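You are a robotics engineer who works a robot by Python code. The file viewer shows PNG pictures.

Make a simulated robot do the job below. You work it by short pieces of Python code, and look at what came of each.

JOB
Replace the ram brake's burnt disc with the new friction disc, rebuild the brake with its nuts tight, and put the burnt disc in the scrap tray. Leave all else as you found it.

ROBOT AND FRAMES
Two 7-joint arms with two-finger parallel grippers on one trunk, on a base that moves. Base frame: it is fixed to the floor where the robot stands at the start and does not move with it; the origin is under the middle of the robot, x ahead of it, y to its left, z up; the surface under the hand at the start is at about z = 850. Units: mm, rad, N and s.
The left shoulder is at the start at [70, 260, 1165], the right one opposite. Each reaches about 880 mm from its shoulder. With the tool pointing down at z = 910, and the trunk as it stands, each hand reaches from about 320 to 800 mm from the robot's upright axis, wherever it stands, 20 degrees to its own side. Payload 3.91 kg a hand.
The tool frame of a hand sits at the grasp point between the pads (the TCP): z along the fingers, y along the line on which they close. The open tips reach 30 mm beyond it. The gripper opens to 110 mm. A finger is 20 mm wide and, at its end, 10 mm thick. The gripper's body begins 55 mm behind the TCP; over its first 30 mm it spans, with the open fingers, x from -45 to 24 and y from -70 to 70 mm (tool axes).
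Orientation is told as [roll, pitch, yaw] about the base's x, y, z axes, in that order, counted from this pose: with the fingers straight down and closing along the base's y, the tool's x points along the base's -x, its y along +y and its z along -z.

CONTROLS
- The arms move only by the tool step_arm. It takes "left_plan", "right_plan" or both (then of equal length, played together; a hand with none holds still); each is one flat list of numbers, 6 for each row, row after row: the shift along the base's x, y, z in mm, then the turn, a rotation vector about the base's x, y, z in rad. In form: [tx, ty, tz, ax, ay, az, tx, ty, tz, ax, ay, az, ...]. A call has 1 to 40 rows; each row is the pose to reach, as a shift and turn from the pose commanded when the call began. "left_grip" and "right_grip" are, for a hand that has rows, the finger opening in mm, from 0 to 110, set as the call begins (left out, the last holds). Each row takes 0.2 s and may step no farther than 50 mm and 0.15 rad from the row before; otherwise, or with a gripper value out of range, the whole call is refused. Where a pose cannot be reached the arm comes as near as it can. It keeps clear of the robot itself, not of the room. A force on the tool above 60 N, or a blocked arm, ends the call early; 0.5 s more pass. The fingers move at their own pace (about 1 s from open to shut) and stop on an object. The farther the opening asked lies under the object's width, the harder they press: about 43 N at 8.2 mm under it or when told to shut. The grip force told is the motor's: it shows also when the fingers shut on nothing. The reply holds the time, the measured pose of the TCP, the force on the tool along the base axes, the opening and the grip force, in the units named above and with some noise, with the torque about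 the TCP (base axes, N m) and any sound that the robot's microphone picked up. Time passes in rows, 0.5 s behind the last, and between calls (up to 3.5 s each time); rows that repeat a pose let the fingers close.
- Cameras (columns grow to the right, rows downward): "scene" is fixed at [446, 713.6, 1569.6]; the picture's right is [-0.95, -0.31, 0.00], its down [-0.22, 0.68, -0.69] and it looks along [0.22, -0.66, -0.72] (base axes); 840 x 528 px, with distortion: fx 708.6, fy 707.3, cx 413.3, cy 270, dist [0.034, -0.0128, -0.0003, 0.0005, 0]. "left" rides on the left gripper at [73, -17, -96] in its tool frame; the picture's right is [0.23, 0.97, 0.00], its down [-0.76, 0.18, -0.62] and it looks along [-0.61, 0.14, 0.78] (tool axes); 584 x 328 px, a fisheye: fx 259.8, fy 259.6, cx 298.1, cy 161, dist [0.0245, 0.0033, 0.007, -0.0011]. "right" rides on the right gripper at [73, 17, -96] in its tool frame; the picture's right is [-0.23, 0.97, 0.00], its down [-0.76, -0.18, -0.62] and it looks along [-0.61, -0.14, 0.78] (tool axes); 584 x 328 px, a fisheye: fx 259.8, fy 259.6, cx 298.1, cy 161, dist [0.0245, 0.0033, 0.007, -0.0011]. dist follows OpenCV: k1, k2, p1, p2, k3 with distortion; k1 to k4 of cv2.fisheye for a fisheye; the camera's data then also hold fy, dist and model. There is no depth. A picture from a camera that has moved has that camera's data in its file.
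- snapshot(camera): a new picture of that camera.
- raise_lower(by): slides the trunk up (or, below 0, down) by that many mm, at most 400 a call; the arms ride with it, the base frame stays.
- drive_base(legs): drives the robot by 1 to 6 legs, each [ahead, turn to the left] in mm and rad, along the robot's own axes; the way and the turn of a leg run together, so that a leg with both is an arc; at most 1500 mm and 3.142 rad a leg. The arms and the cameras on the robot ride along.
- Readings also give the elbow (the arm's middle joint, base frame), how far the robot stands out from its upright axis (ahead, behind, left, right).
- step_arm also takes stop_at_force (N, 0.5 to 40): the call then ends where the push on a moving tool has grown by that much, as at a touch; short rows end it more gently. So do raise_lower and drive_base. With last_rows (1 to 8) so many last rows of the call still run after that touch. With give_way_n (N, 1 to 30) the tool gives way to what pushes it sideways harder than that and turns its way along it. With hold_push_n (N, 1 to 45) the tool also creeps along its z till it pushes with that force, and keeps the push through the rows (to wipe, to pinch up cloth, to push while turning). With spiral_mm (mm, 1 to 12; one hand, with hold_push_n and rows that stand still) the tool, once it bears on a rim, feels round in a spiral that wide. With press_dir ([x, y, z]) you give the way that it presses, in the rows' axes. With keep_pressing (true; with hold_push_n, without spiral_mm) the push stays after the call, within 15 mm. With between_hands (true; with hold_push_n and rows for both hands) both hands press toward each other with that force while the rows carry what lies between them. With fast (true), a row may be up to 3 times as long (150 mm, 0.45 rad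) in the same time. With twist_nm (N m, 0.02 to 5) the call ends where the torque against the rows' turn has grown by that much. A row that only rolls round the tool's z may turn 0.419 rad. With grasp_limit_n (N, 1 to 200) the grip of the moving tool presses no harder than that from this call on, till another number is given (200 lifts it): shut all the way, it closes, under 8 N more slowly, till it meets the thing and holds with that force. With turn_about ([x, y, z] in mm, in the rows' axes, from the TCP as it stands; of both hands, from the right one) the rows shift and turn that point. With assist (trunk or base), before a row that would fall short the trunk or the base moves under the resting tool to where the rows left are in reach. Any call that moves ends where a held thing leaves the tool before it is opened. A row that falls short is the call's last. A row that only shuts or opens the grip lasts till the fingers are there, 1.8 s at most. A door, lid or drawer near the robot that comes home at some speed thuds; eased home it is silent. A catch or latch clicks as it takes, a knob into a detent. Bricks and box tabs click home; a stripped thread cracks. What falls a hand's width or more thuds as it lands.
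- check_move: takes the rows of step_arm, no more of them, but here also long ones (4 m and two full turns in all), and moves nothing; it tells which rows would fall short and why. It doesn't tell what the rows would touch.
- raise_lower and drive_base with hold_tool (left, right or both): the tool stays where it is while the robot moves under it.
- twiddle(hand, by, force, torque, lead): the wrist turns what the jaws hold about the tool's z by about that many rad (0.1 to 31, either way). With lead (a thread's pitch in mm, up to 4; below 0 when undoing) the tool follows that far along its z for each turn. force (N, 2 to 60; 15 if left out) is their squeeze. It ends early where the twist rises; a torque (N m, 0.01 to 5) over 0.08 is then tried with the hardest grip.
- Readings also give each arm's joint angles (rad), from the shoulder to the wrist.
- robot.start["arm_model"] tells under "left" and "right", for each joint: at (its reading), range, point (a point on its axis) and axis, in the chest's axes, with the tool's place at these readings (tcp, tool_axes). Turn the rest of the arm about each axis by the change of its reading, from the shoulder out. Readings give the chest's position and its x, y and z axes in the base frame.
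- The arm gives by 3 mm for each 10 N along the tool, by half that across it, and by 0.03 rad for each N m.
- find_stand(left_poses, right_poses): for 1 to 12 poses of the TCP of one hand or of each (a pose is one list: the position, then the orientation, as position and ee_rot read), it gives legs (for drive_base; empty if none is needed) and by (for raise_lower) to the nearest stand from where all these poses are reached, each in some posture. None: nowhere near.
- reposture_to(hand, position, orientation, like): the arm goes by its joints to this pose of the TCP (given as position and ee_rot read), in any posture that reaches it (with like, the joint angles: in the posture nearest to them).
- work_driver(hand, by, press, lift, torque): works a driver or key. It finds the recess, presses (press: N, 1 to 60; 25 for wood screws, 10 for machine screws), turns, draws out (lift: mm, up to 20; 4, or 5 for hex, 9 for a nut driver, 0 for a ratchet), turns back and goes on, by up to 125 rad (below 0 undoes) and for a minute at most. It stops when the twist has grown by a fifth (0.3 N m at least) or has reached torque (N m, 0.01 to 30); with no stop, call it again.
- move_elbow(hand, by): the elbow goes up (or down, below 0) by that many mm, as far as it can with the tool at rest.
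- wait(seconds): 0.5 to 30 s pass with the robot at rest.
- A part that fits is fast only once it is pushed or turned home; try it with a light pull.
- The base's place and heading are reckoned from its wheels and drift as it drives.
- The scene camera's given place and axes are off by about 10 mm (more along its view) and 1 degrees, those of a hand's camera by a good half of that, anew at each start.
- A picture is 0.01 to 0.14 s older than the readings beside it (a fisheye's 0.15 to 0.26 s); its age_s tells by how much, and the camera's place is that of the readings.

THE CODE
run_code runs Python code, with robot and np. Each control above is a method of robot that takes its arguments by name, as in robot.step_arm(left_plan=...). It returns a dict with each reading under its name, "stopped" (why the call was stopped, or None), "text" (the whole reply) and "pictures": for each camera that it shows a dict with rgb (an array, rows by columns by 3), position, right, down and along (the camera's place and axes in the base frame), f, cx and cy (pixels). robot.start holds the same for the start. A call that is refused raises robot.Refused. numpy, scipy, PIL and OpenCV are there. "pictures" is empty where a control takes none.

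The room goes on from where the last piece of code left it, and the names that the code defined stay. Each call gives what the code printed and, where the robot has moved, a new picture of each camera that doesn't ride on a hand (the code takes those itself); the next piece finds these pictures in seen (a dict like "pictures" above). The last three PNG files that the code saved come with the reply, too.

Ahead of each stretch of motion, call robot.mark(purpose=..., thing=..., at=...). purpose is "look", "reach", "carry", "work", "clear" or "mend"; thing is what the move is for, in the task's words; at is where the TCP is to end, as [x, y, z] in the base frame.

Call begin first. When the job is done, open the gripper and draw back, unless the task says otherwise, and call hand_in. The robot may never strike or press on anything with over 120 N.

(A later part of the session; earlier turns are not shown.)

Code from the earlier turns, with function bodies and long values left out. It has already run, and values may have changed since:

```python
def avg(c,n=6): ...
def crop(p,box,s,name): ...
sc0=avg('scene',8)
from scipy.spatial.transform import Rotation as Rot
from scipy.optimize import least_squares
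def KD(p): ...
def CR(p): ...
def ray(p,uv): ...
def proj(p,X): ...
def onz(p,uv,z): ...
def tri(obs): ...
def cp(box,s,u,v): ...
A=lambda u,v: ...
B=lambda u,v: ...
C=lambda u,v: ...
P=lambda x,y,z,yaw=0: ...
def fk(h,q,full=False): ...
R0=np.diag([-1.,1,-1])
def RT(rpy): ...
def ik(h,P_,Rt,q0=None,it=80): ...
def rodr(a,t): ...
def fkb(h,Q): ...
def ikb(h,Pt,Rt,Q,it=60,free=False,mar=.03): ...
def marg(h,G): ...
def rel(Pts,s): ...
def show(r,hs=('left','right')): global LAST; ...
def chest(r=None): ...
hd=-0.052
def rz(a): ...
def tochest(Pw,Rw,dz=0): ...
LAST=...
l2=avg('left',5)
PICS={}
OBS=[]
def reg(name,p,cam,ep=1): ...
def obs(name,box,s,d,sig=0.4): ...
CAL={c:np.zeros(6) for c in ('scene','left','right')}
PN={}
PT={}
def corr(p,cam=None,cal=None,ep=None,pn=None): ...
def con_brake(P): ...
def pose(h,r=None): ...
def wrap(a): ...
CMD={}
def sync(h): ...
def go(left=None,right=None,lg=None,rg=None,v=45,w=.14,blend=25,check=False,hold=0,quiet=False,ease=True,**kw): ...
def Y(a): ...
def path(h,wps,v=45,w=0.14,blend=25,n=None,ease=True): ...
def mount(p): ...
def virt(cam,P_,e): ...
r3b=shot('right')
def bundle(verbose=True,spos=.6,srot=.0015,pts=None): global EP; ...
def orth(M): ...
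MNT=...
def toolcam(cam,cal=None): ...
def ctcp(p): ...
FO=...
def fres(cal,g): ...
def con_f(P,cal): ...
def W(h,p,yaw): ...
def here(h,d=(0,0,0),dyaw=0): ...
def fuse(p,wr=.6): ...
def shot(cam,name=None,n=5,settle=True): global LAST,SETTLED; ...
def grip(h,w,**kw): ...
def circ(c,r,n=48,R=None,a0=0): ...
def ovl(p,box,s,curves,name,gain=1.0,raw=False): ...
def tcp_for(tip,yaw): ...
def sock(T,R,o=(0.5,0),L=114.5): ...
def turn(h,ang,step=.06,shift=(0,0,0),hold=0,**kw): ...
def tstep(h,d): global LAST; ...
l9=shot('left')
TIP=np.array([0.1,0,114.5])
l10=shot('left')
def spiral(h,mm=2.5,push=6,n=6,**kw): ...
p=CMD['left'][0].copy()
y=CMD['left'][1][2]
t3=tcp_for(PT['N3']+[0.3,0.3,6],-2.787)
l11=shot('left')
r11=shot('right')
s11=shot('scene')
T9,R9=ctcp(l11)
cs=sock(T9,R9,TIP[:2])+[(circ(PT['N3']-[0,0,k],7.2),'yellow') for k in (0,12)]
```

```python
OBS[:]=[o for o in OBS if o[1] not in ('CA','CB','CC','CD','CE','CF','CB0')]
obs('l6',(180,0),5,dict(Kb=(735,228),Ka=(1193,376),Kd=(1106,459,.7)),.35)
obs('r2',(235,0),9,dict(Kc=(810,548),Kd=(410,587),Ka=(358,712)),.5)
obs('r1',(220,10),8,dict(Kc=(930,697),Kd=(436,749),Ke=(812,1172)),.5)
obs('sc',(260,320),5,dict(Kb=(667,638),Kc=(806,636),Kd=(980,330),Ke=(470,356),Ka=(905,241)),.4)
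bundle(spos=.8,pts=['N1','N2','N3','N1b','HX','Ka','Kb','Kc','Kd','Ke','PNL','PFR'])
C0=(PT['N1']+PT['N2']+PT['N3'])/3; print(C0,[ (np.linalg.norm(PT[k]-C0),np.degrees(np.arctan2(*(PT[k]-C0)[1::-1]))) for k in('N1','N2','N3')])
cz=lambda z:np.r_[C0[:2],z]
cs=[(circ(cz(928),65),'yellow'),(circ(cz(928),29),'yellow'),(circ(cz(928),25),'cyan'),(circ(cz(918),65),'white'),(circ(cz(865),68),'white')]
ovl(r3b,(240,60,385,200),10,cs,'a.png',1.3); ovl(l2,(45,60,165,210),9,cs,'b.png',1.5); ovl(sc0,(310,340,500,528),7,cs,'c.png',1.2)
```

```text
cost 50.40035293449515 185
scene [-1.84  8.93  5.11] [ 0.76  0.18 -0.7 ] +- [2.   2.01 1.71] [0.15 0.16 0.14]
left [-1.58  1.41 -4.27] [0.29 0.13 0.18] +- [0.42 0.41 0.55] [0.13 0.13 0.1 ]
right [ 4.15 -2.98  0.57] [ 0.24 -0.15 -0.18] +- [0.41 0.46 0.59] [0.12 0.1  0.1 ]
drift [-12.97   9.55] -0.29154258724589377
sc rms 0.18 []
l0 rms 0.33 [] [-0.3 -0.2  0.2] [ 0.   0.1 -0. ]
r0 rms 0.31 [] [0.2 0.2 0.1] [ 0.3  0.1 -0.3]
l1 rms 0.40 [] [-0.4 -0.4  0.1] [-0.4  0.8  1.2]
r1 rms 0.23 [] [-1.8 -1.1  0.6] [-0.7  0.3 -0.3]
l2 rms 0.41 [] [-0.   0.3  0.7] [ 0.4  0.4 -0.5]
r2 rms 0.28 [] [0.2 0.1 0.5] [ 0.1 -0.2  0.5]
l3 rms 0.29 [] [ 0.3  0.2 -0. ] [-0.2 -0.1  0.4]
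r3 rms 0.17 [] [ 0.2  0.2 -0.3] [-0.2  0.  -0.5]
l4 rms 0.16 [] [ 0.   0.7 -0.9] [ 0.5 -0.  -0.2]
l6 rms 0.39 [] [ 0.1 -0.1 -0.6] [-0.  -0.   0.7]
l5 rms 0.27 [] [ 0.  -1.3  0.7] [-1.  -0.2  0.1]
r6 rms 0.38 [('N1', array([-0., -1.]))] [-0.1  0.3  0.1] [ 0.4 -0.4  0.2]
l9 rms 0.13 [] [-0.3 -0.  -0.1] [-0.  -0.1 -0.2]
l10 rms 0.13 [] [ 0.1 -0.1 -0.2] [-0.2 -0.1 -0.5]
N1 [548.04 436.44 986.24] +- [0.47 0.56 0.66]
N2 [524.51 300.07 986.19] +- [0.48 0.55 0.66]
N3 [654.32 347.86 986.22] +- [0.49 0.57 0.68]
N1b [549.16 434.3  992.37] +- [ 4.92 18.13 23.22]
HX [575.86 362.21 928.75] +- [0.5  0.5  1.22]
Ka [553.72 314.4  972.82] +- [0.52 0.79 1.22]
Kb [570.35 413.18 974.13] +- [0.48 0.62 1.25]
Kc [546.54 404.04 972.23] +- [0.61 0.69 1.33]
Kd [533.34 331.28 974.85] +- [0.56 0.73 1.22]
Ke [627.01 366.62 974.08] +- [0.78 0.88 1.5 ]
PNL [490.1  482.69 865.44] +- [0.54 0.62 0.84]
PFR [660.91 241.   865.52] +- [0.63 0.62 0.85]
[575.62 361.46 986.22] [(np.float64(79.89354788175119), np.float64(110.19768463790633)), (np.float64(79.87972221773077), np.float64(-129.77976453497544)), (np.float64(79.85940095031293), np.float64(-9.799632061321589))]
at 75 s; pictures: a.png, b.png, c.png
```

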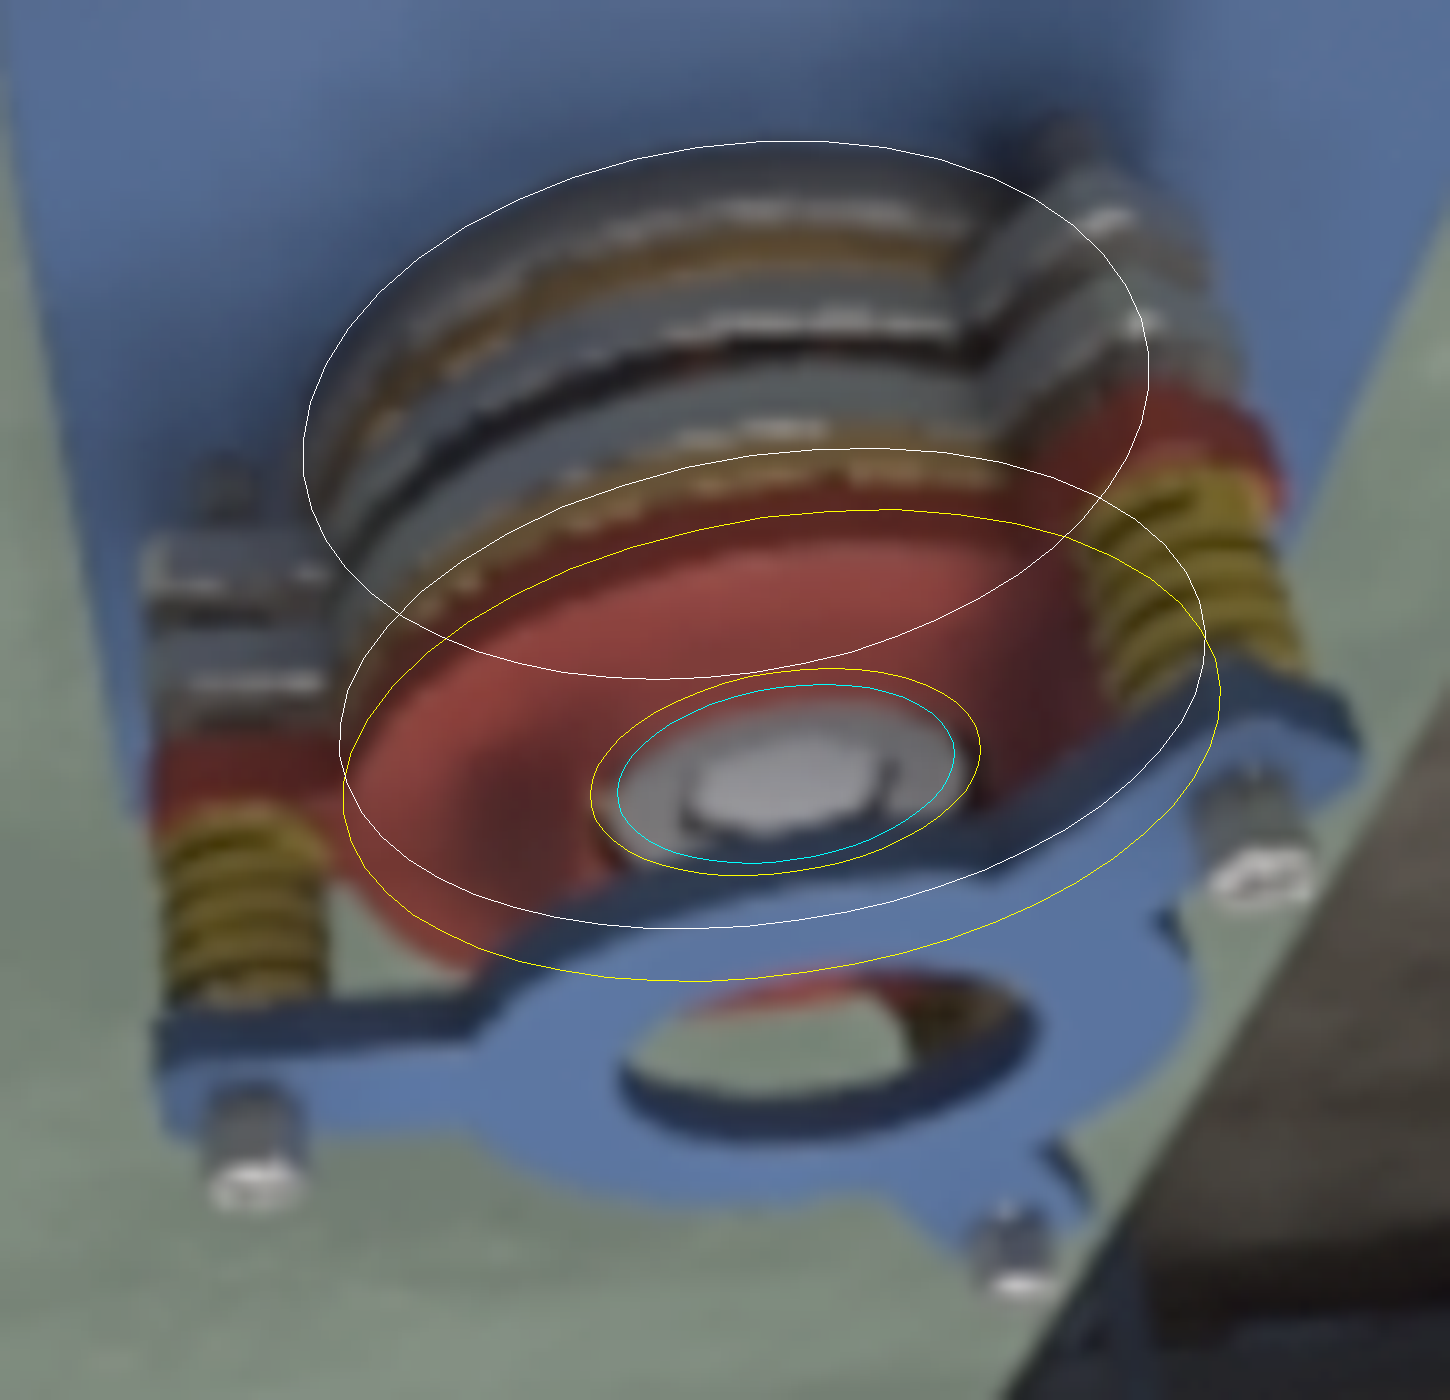

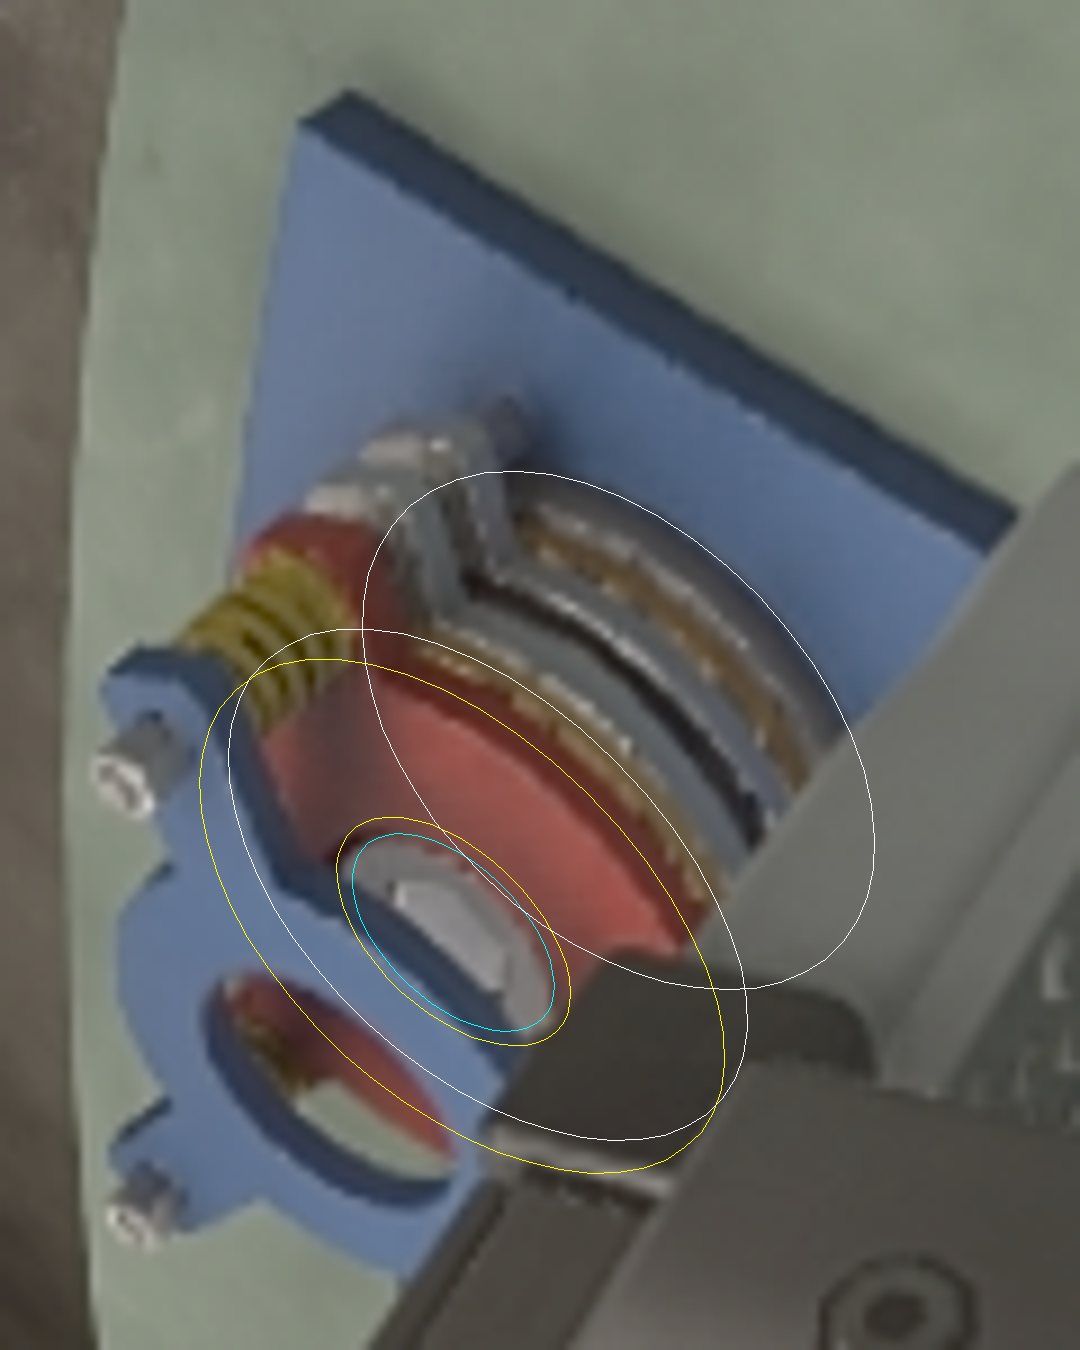

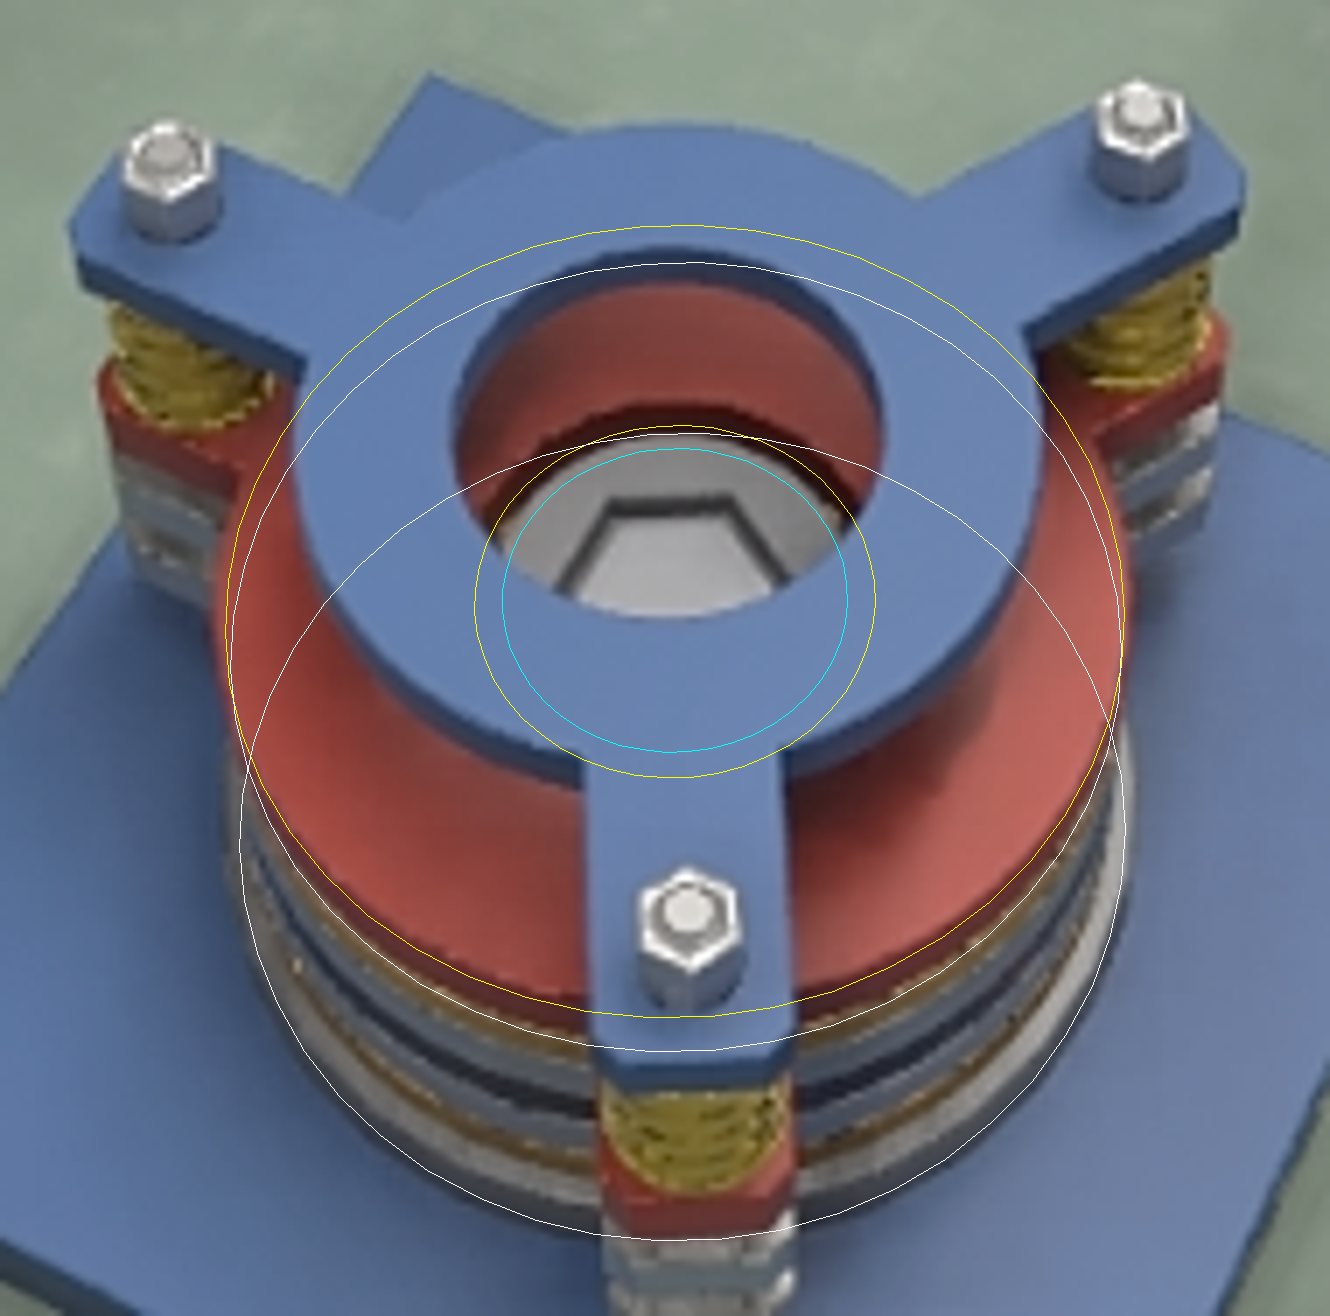

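```python
def predict(h,Pw,e,q0=None):
    Pt,Rt=tochest(Pw,RT(e)); Q,err=ikb(h,Pt,Rt,np.array([q0 if q0 is not None else LAST[h+'_joint angles']]),it=100,mar=.1,free=True)
    p,R,pts,_=fk(h,Q[0],True); c=np.array(LAST['chest position'])
    return Q[0],err[0],(rz(hd)@pts.T).T+c
def losgap(pts,X):
    cam=corr(sc0)['position']; L=cam+np.linspace(0,1,60)[:,None]*(np.array(X)-cam)
    Aa=np.vstack([pts[i]+np.linspace(0,1,12)[:,None]*(pts[i+1]-pts[i]) for i in range(1,6)])
    return np.min(np.linalg.norm(L[:,None]-Aa[None],axis=2))
for tp in [(720,600,1080),(760,620,1070),(700,660,1070),(780,650,1060),(640,680,1060)]:
    q,e,pts=predict('left',tp,[0,0,-1.5]); print(tp,q,round(e,1),[round(losgap(pts,X)) for X in (PT['N1'],PT['N3'],PT['PFL'])],proj(virt('left',tp,[0,0,-1.5]),np.array([PT['N1'],PT['N2'],PT['N3']])).round().ravel())
```

```text
(720, 600, 1080) [ 1.95  0.55 -2.12  1.76 -1.18  0.26  1.29] 0.0 [84, 105, 78] [122. 177. 125. 234. 202. 240.]
(760, 620, 1070) [ 1.92  0.51 -2.18  1.56 -1.15  0.31  1.14] 0.0 [79, 101, 73] [ 95. 186. 105. 239. 174. 246.]
(700, 660, 1070) [ 1.96  0.7  -2.14  1.83 -1.19  0.2   1.21] 0.0 [119, 139, 117] [140. 218. 140. 260. 212. 267.]
(780, 650, 1060) [ 1.9   0.52 -2.22  1.45 -1.13  0.34  1.03] 0.0 [84, 107, 78] [ 85. 203.  97. 249. 161. 258.]
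(640, 680, 1060) [ 1.98  0.83 -2.16  2.07 -1.2   0.11  1.31] 0.0 [144, 147, 112] [180. 244. 172. 279. 247. 285.]
at 75 s; pictures: none, as the robot has not moved
```

```python
LPARK=(np.array([715,635,1060.]),np.array([0,-.5,-1.55]))
q,e,pts=predict('left',*LPARK); print(q,e,[round(losgap(pts,X)) for X in (PT['N1'],PT['N3'],PT['PFL'])],proj(virt('left',*LPARK),np.array([PT['N1'],PT['N2'],PT['N3'],cz(865),cz(1050)])).round().ravel())
robot.mark(purpose='clear',thing='socket wrench off nut 3',at=[715,635,1060])
p=CMD['left'][0].copy(); y=CMD['left'][1][2]
go(left=[(p+[.3,0,4],Y(y-.05)),(p+[.3,0,20],Y(y-.05))],v=8,blend=2,ease=False,quiet=True)
YN=np.radians(133-360)
args=dict(left=[(p+[10,30,45],Y(y-.08)),(np.array([700,520,1125.]),np.array([0,-.15,-1.45])),LPARK],right=[(np.array([590,170,1075.]),np.array([0,-.3,-4.45])),(np.r_[PT['N2'][:2],1062],Y(YN)),(np.r_[PT['N2'][:2],1040],Y(YN))])
go(**args,check=True,v=25)
```

```text
[ 1.75  0.93 -1.93  1.74 -0.94  0.38  0.96] 2.092032113864522e-12 [170, 197, 176] [151. 138. 161. 169. 228. 175. 201.  99. 170. 201.]
left joints allow a turn about the tool's z of: [5.236, -1.047]
15 rows: every row is in reach
at 76 s; pictures: scene
```

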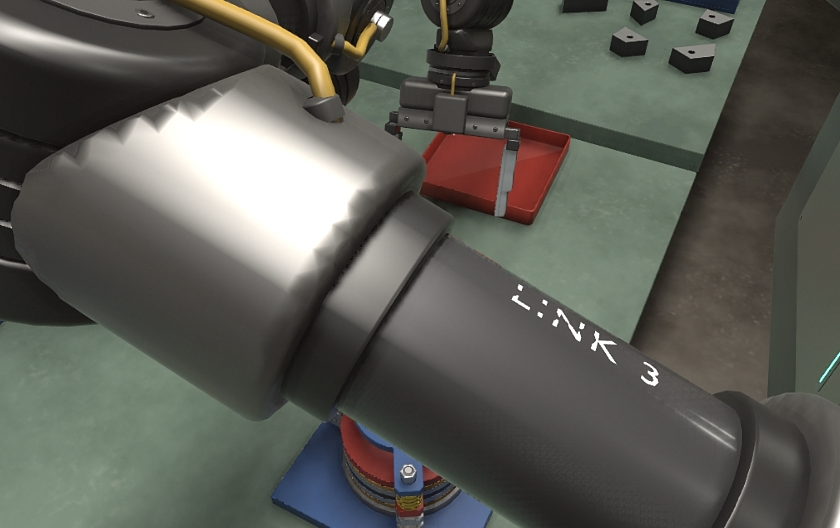

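```python
robot.mark(purpose='reach',thing='nut 2',at=[524.5,300,1006])
go(**args,v=25,rg=24)
r12=shot('right','r12'); l12=shot('left','l12'); s12=shot('scene')
print(r12['T'],r12['off'])
crop(r12,(140,0,460,200),4.5,'a.png'); crop(l12,(110,40,260,200),8,'b.png'); crop(s12,(300,310,520,528),5,'c.png')
```

```text
left [714.8, 635.8, 1056.5] [0.004, -0.496, -1.552] F [0.1, -0.8, -0.8] T [0.01, 0.0, -0.01] w 17.3 43.5 q [1.799, 0.916, -2.016, 1.752, -0.874, 0.384, 0.988]
right [525.3, 301.9, 1041.0] [0.001, -0.005, 2.32] F [0.1, 0.4, 0.0] T [0.0, 0.04, 0.0] w 24.4 0.1 q [1.815, 0.049, -1.888, 2.192, -1.182, 0.028, 1.309]
left joints allow a turn about the tool's z of: [4.014, -2.094]|right joints allow a turn about the tool's z of: [1.571, -4.189]
  meas-cmd [-0.2  0.8 -3.5] [ 4.  4. -2.]
  meas-cmd [0.79 1.83 1.  ] [ 1. -5. -1.]
[ 525.18  301.3  1040.26] [0.67 1.23 0.26]
at 80 s; pictures: scene, a.png, b.png, c.png
```

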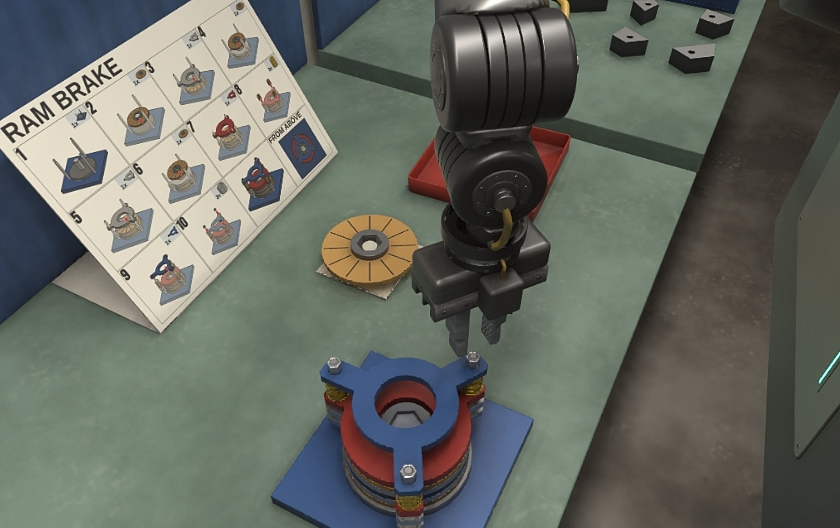

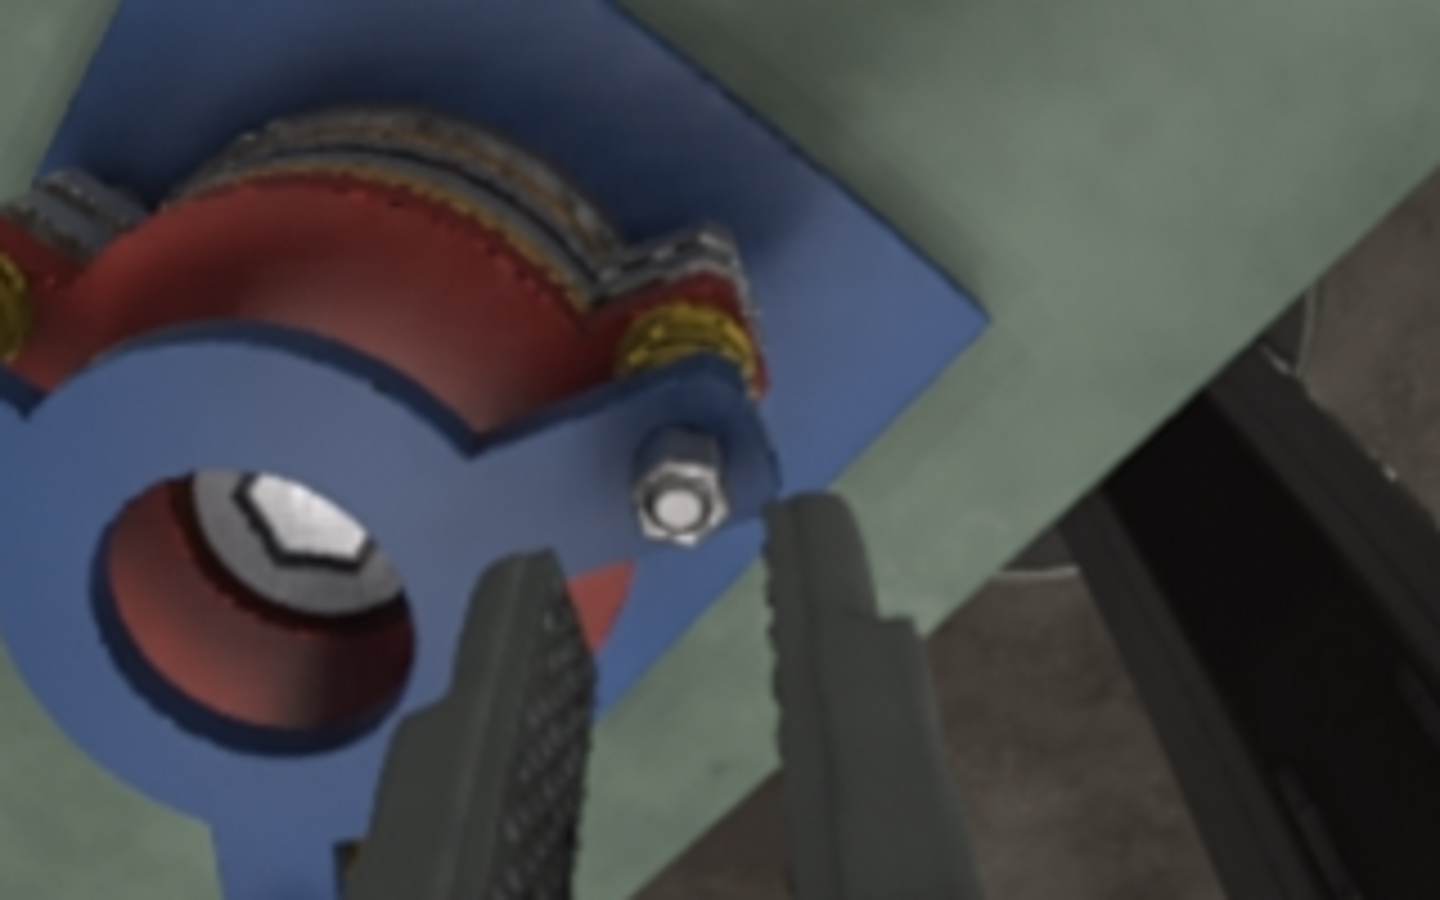

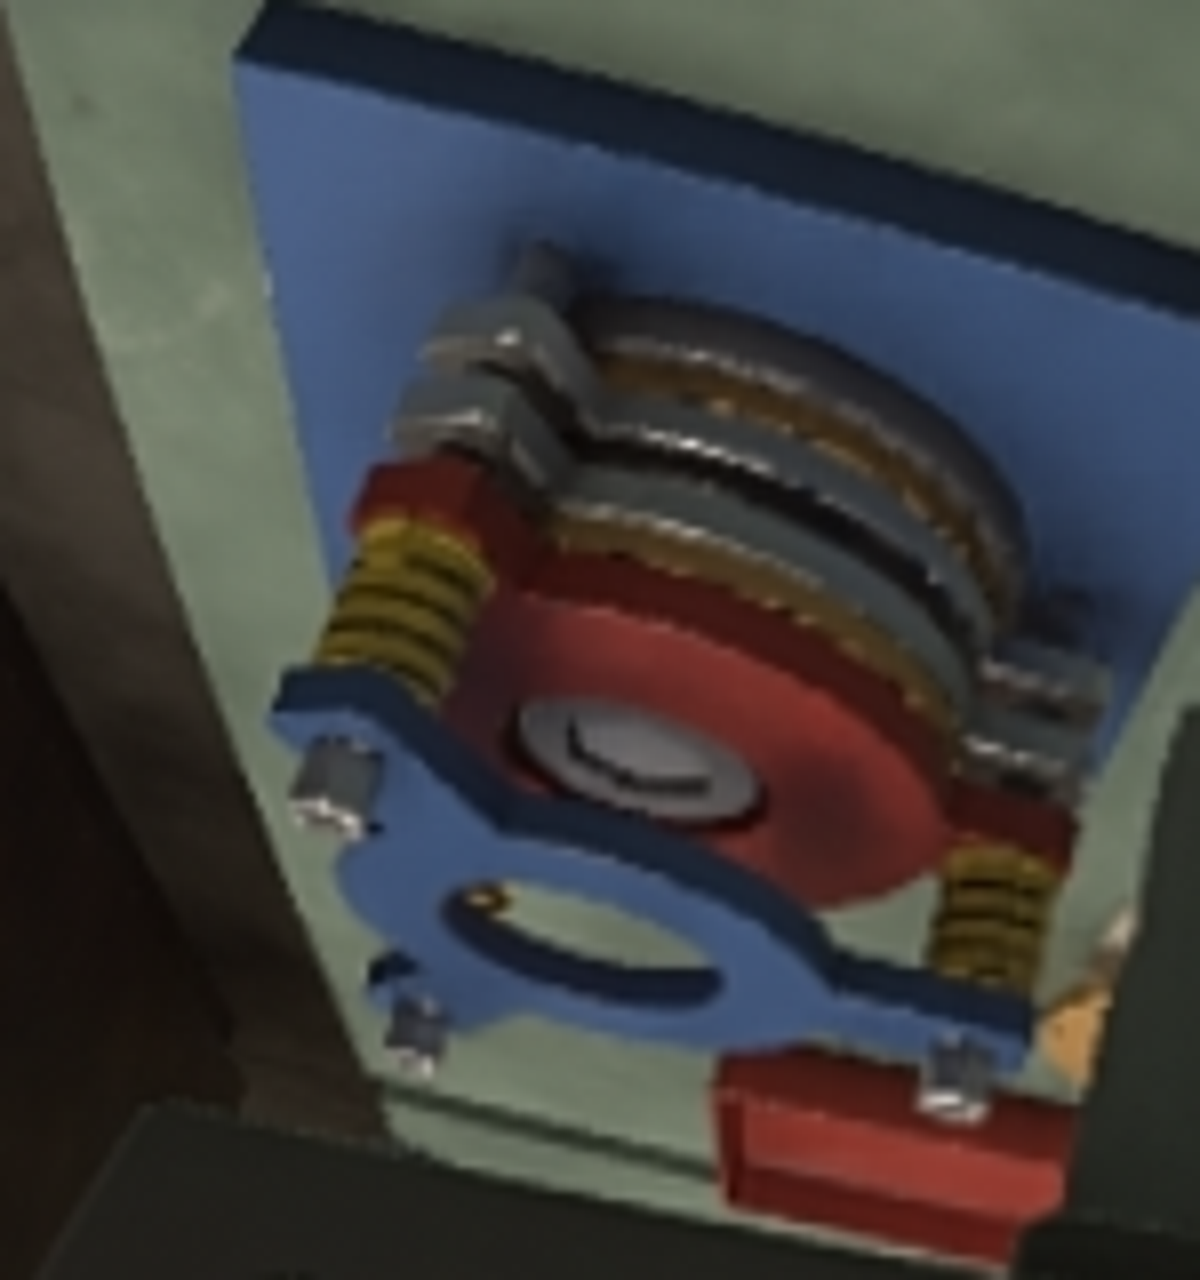

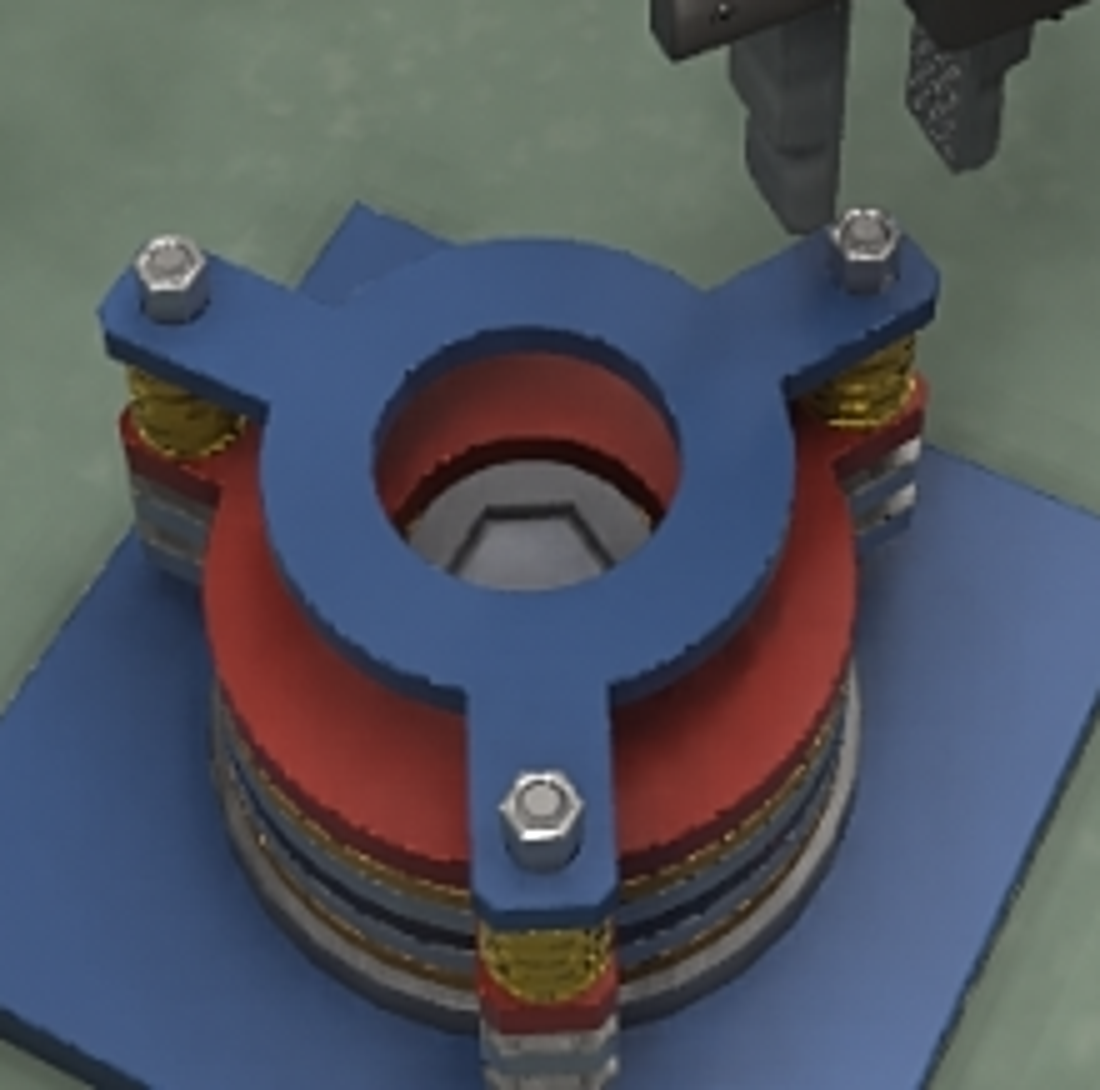

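```python
obs('r12',(140,0),4.5,dict(N2=(681,505),PNR=(992,321),Ka=(472,461),Kf=(27,420),Kc=(212,821)),.4)
obs('r1',(220,10),8,dict(Kf=(654,1187)),.5)
obs('l12',(110,40),8,dict(PNL=(233,56),N1=(327,815,.6),N2=(417,1066,.7),N3=(954,1107,.6),Kb=(500,833,.6),Ke=(833,992,.6)),.4)
OBS[:]=[o for o in OBS if o[1]!='N1b']; PT.pop('N1b',None)
obs('l9',(150,0),4.5,dict(N1=(101,514)),.4); obs('l10',(150,0),4.5,dict(N1=(80,533)),.4)
FO+= [('right',24.4,-1,1,cp((140,0),4.5,552,550)),('right',24.4,-1,-1,cp((140,0),4.5,596,660)),('right',24.4,1,1,cp((140,0),4.5,765,506))]
bundle(spos=.8,pts=['N1','N2','N3','HX','Ka','Kb','Kc','Kd','Ke','Kf','PNL','PFR'])
def ttcp(p):
    q=corr(p,cal=np.zeros(6)); Rt=CR(q).T@MNT[p['cam']][1]; return q['position']-Rt@MNT[p['cam']][0],Rt
T,Rt=ttcp(r12); print(T,Rot.from_matrix(Rt@R0).as_euler('xyz'),'tips',T+Rt@[0,0,30],'cmd',CMD['right'])
print(fres(CAL,[9.5,-9.5,29.5,0.6,29.5]).T)
```

```text
cost 199.68988459812218 215
scene [-2.55  9.79  3.95] [ 0.69  0.14 -0.79] +- [1.92 1.92 1.61] [0.15 0.15 0.13]
left [-1.04  1.29 -4.13] [0.33 0.33 0.15] +- [0.4  0.36 0.53] [0.11 0.11 0.1 ]
right [ 4.19 -3.42  0.49] [ 0.35 -0.17 -0.17] +- [0.34 0.37 0.54] [0.11 0.09 0.1 ]
drift [-12.53  10.58] -0.26931785508957923
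sc rms 0.35 [('Kc', array([-1.5,  0.1]))]
l0 rms 0.35 [] [-0.3 -0.1  0.4] [-0.1  0.1  0.1]
r0 rms 0.33 [] [0.2 0.1 0.1] [ 0.3  0.1 -0.5]
l1 rms 0.41 [] [0.1 0.1 0.1] [0.2 0.2 1.8]
r1 rms 0.19 [] [-1.5 -0.4  1. ] [-0.5  1.  -1.1]
l2 rms 0.43 [] [0.3 0.4 0.5] [ 0.6 -0.1  0.1]
r2 rms 0.32 [] [0.1 0.5 0.5] [0.6 0.  0.2]
l3 rms 0.30 [] [ 0.3  0.2 -0. ] [-0.2 -0.1  0.4]
r3 rms 0.23 [] [0.4 0.4 0.1] [ 0.3 -0.1 -0.8]
l4 rms 0.15 [] [-0.1  0.6 -0.7] [ 0.4  0.  -0.2]
l6 rms 0.44 [] [ 0.2  0.1 -0.5] [-0.4 -0.5  0.5]
l5 rms 0.28 [] [ 0.  -1.3  0.7] [-1.  -0.2  0.1]
r6 rms 0.41 [] [0.2 0.5 0.5] [ 0.7 -0.3  0.1]
l9 rms 0.28 [] [-0.4 -0.3 -0.5] [-0.1  0.1 -0.2]
l10 rms 0.31 [] [-0.1 -0.4 -0.7] [-0.2  0.1 -0.5]
r12 rms 8.14 [('Kc', array([25.7,  0.3]))] [ 0.1 -0.7 -0.7] [-0.3 -0.2  1.1]
l12 rms 0.34 [] [-0.6  0.   0.2] [ 0.1  0.5 -1. ]
N1 [548.23 437.44 987.  ] +- [0.39 0.47 0.56]
N2 [524.58 300.95 986.92] +- [0.41 0.47 0.56]
N3 [654.53 348.62 986.97] +- [0.43 0.5  0.58]
HX [575.74 362.3  927.94] +- [0.45 0.46 1.15]
Ka [553.38 315.61 974.2 ] +- [0.45 0.5  0.71]
Kb [570.51 413.6  974.23] +- [0.44 0.56 0.94]
Kc [548.45 404.23 970.42] +- [0.63 0.54 0.75]
Kd [533.52 332.03 975.38] +- [0.51 0.69 1.19]
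Ke [627.5  367.12 974.36] +- [0.6  0.72 1.03]
Kf [622.19 340.51 975.96] +- [0.72 0.72 1.08]
PNL [490.46 483.2  865.88] +- [0.47 0.53 0.73]
PFR [661.2  241.59 865.99] +- [0.58 0.57 0.74]
[ 525.25  300.55 1039.52] [ 0.   -0.    2.32] tips [ 525.14  300.59 1009.52] cmd [array([ 524.51,  300.07, 1040.  ]), array([ 0.  ,  0.  , -3.96])]
[[-0.62 -0.62 -0.13  0.27  0.37  0.18  0.04  0.28 -0.11 -0.51 -0.01  0.59  0.57 -0.88]
 [ 0.01 -0.09  0.13 -0.04  0.55 -0.27  0.1  -0.52  0.5  -1.05  1.95 -1.    1.77 -0.96]]
at 80 s; pictures: none, as the robot has not moved
```

```python
OBS[:]=[o for o in OBS if not(o[0]=='r12' and o[1]=='Kc')]
obs('r12',(140,0),4.5,dict(Kb=(212,821)),.4)
bundle(spos=.8,pts=['N1','N2','N3','HX','Ka','Kb','Kc','Kd','Ke','Kf','PNL','PFR'])
T,Rt=ttcp(r12); print(T,Rot.from_matrix(Rt@R0).as_euler('xyz')*1000,'tips',T+Rt@[0,0,30],'cmd',CMD['right'])
C0=(PT['N1']+PT['N2']+PT['N3'])/3; print(C0)
```

```text
cost 67.71756278883004 215
scene [-1.68  9.48  4.1 ] [ 0.72  0.21 -0.75] +- [1.88 1.93 1.62] [0.15 0.15 0.13]
left [-1.01  1.28 -4.09] [0.33 0.33 0.15] +- [0.4  0.36 0.53] [0.11 0.11 0.1 ]
right [ 4.25 -3.43  0.38] [ 0.35 -0.15 -0.18] +- [0.34 0.37 0.54] [0.11 0.09 0.1 ]
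drift [-12.52  10.41] -0.2518762816637395
sc rms 0.21 []
l0 rms 0.35 [] [-0.3 -0.1  0.4] [-0.1  0.1  0.1]
r0 rms 0.33 [] [0.2 0.1 0.1] [ 0.3  0.1 -0.5]
l1 rms 0.41 [] [0.1 0.1 0.1] [0.4 0.2 1.8]
r1 rms 0.22 [] [-1.6 -0.3  0.9] [-0.8  0.8 -0.4]
l2 rms 0.43 [] [0.3 0.4 0.6] [ 0.7 -0.1  0. ]
r2 rms 0.27 [] [0.1 0.6 0.5] [0.6 0.  0.6]
l3 rms 0.30 [] [ 0.3  0.2 -0. ] [-0.2 -0.2  0.4]
r3 rms 0.24 [] [0.4 0.4 0.1] [ 0.3 -0.1 -0.6]
l4 rms 0.15 [] [-0.1  0.6 -0.7] [ 0.4  0.  -0.2]
l6 rms 0.44 [] [ 0.3 -0.  -0.5] [-0.4 -0.4  0.5]
l5 rms 0.27 [] [ 0.1 -1.3  0.7] [-1.  -0.2  0.1]
r6 rms 0.42 [] [0.1 0.6 0.4] [ 0.6 -0.3  0.3]
l9 rms 0.28 [] [-0.4 -0.3 -0.5] [-0.1  0.1 -0.2]
l10 rms 0.30 [] [-0.1 -0.4 -0.7] [-0.2  0.1 -0.4]
r12 rms 0.20 [] [ 0.3 -0.8 -0.4] [-0.2 -0.2  0.1]
l12 rms 0.34 [] [-0.7  0.   0.1] [ 0.1  0.5 -1. ]
N1 [548.13 437.43 986.97] +- [0.38 0.47 0.56]
N2 [524.62 300.95 986.89] +- [0.41 0.47 0.56]
N3 [654.48 348.71 986.94] +- [0.43 0.5  0.58]
HX [575.7  362.27 927.92] +- [0.45 0.46 1.14]
Ka [553.48 315.59 974.19] +- [0.43 0.49 0.7 ]
Kb [570.51 413.4  973.87] +- [0.41 0.5  0.69]
Kc [546.66 404.78 972.74] +- [0.56 0.63 1.27]
Kd [533.43 332.06 975.44] +- [0.51 0.69 1.17]
Ke [627.37 367.18 974.4 ] +- [0.61 0.72 1.03]
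Kf [622.72 340.65 975.69] +- [0.68 0.72 1.08]
PNL [490.38 483.2  865.81] +- [0.47 0.53 0.72]
PFR [661.21 241.65 865.92] +- [0.58 0.57 0.74]
[ 525.48  300.44 1039.83] [   1.79   -3.43 2319.24] tips [ 525.37  300.48 1009.83] cmd [array([ 524.51,  300.07, 1040.  ]), array([ 0.  ,  0.  , -3.96])]
[575.74 362.36 986.93]
at 80 s; pictures: none, as the robot has not moved
```

```python
ST={k:PT[k].copy() for k in ('N1','N2','N3')}
go(right=[(np.array([524.2,300.6,1020]),Y(YN)),(np.array([524.2,300.6,1006.3]),Y(YN))],v=12,blend=3)
robot.mark(purpose='work',thing='spin nut 2 off',at=[524.5,300.8,1018])
def tw(h,**kw):
    r=robot.twiddle(hand=h,**kw); show(r,(h,))
    extra=[l for l in r['text'].split('\n') if not l.startswith(('t:','left_','right_','trunk','robot x','stands','chest','stopped'))]
    print('|'.join(extra),'t',r['t']); return r
r=tw('right',by=-31,lead=-1.25,force=15)
r13=shot('right'); l13=shot('left'); s13=shot('scene')
crop(r13,(200,40,400,200),6,'a.png'); crop(s13,(410,290,530,410),8,'c.png')
```

```text
right [524.8, 301.5, 1005.8] [0.001, -0.003, 2.32] F [-0.7, -0.1, 1.1] T [0.03, 0.01, -0.02] w 24.3 0.1 q [1.735, 0.031, -1.939, 2.154, -1.175, -0.054, 1.281]
right joints allow a turn about the tool's z of: [1.745, -4.189]
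  meas-cmd [ 0.6  0.9 -0.5] [ 1. -3. -1.]
right [524.8, 302.2, 1009.2] [0.002, 0.001, -0.11] F [0.1, -0.2, -0.5] T [-0.04, -0.06, 0.0] w 21.7 0.1 q [1.606, 0.075, -1.758, 2.154, -1.396, -0.072, -2.587]
fingers rolled: -19.548|strokes: 7 t 152.8
at 153 s; pictures: scene, a.png, c.png
```

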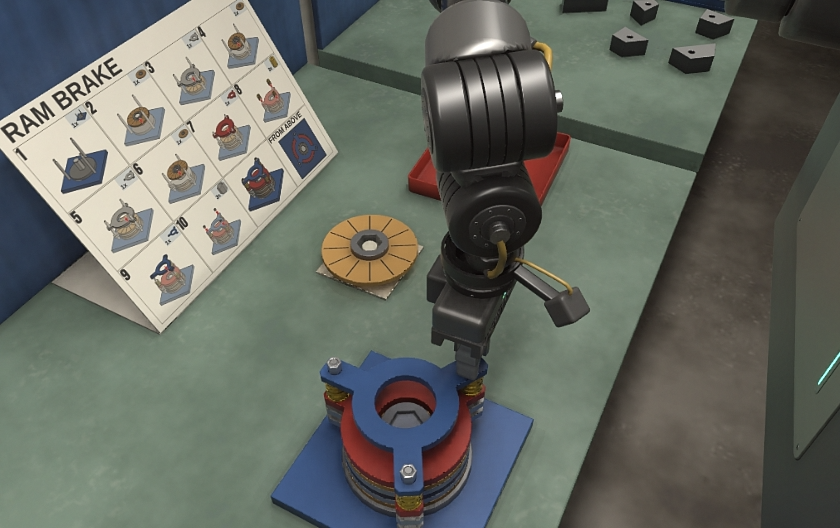

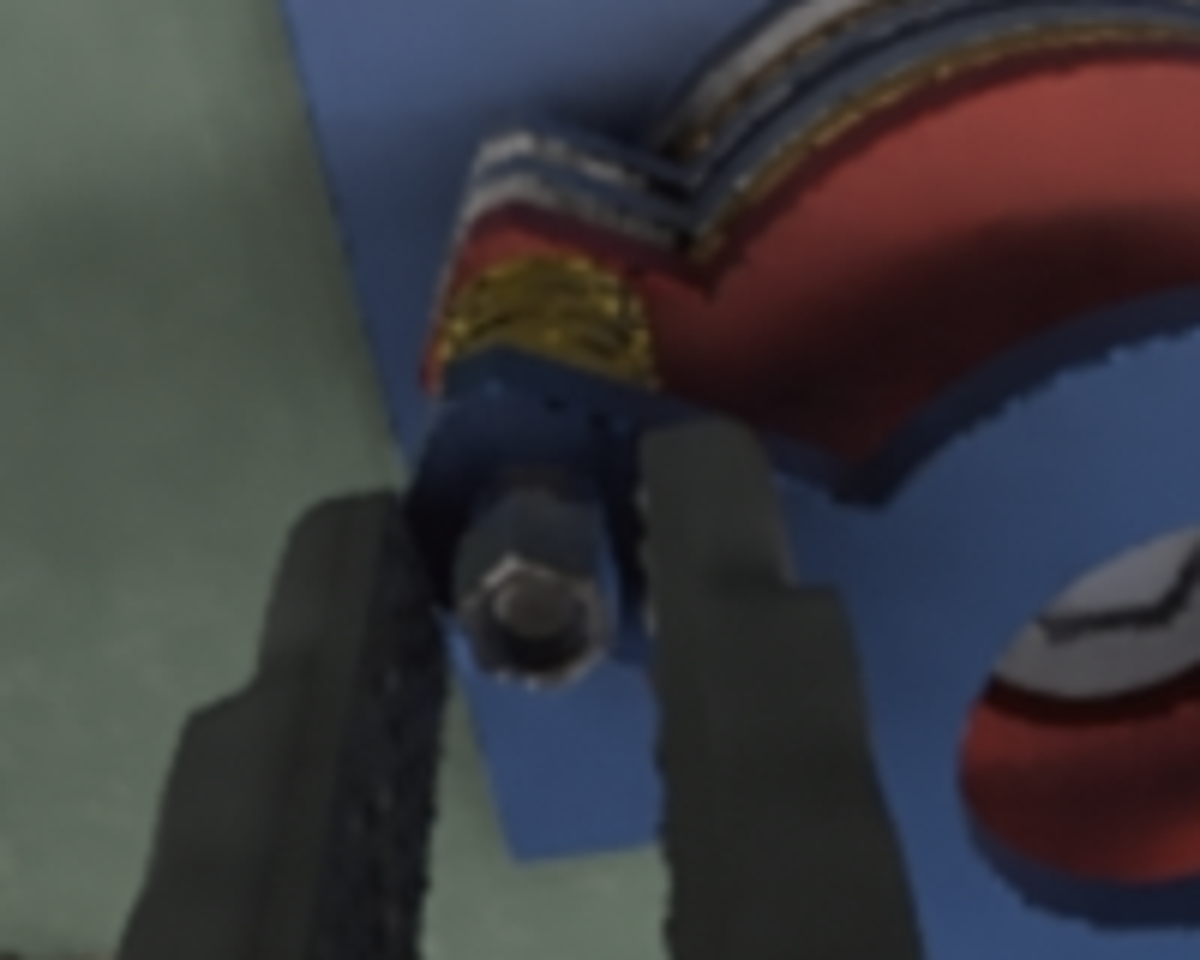

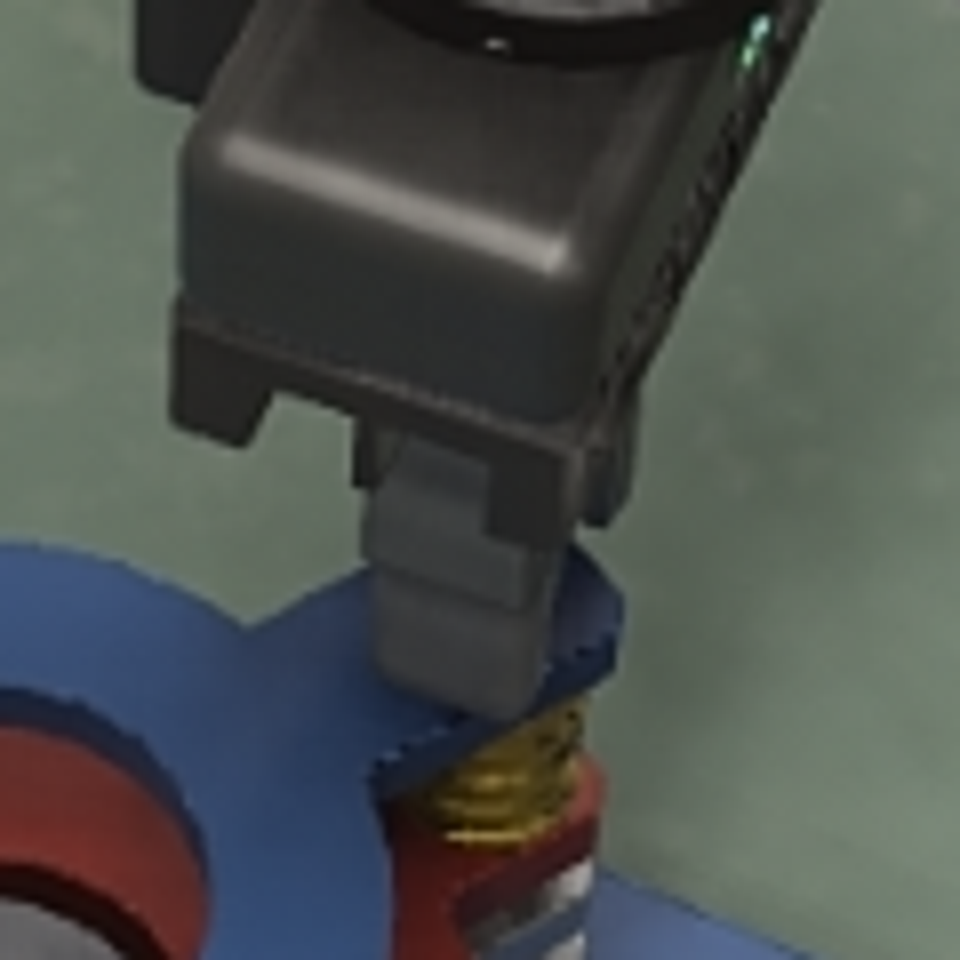

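```python
def zon(p,uv,xy):
    q=corr(p); d=ray(q,uv); o=q['position']; t=np.dot(np.array(xy[:2])-o[:2],d[:2])/np.dot(d[:2],d[:2]); X=o+t*d; return X[2],(X[:2]-xy[:2]).round(2)
reg('r13',r13,'right')
obs('r13',(200,40),6,dict(Kd=(872,507),PFR=(514,861)),.4)
def locate(name,spos=1.0,srot=.0015):
    p=PICS[name][0]; oo=[o for o in OBS if o[0]==name]
    f=lambda x:np.r_[np.concatenate([(proj(corr(p,pn=x),PT[o[1]])-o[2])/o[3] for o in oo]),x/([spos]*3+[srot]*3)]
    s=least_squares(f,np.zeros(6),x_scale=[1,1,1,.002,.002,.002]); PN[name]=s.x; T,Rt=ttcp(p)
    print(name,'shift',s.x[:3],'res',(s.fun[:-6]*.4).round(1),'TCP',T,'vs cmd',T-p['cmd'][0]); return T,Rt
locate('r13')
print('nut top',zon(r13,cp((200,40),6,535,620),ST['N2']),'stud top',zon(r13,cp((200,40),6,527,603),ST['N2']))
print('before: nut top',zon(r12,cp((140,0),4.5,681,503),ST['N2']),'stud',zon(r12,cp((140,0),4.5,679,510),ST['N2']))
crop(l13,(110,110,260,215),9,'b.png'); crop(r13,(260,100,320,165),16,'a.png')
```

```text
r13 shift [-0.44  0.34 -0.05] res [ 0.1 -0.  -0.3 -0.1] TCP [ 524.67  301.58 1009.08] vs cmd [0.47 0.98 2.78]
nut top (np.float64(991.4909313325423), array([0.14, 0.34])) stud top (np.float64(988.9172662709905), array([-0.16, -0.37]))
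before: nut top (np.float64(986.3653103063644), array([0.15, 0.08])) stud (np.float64(988.4709746217716), array([0.37, 0.19]))
at 153 s; pictures: b.png, a.png
```

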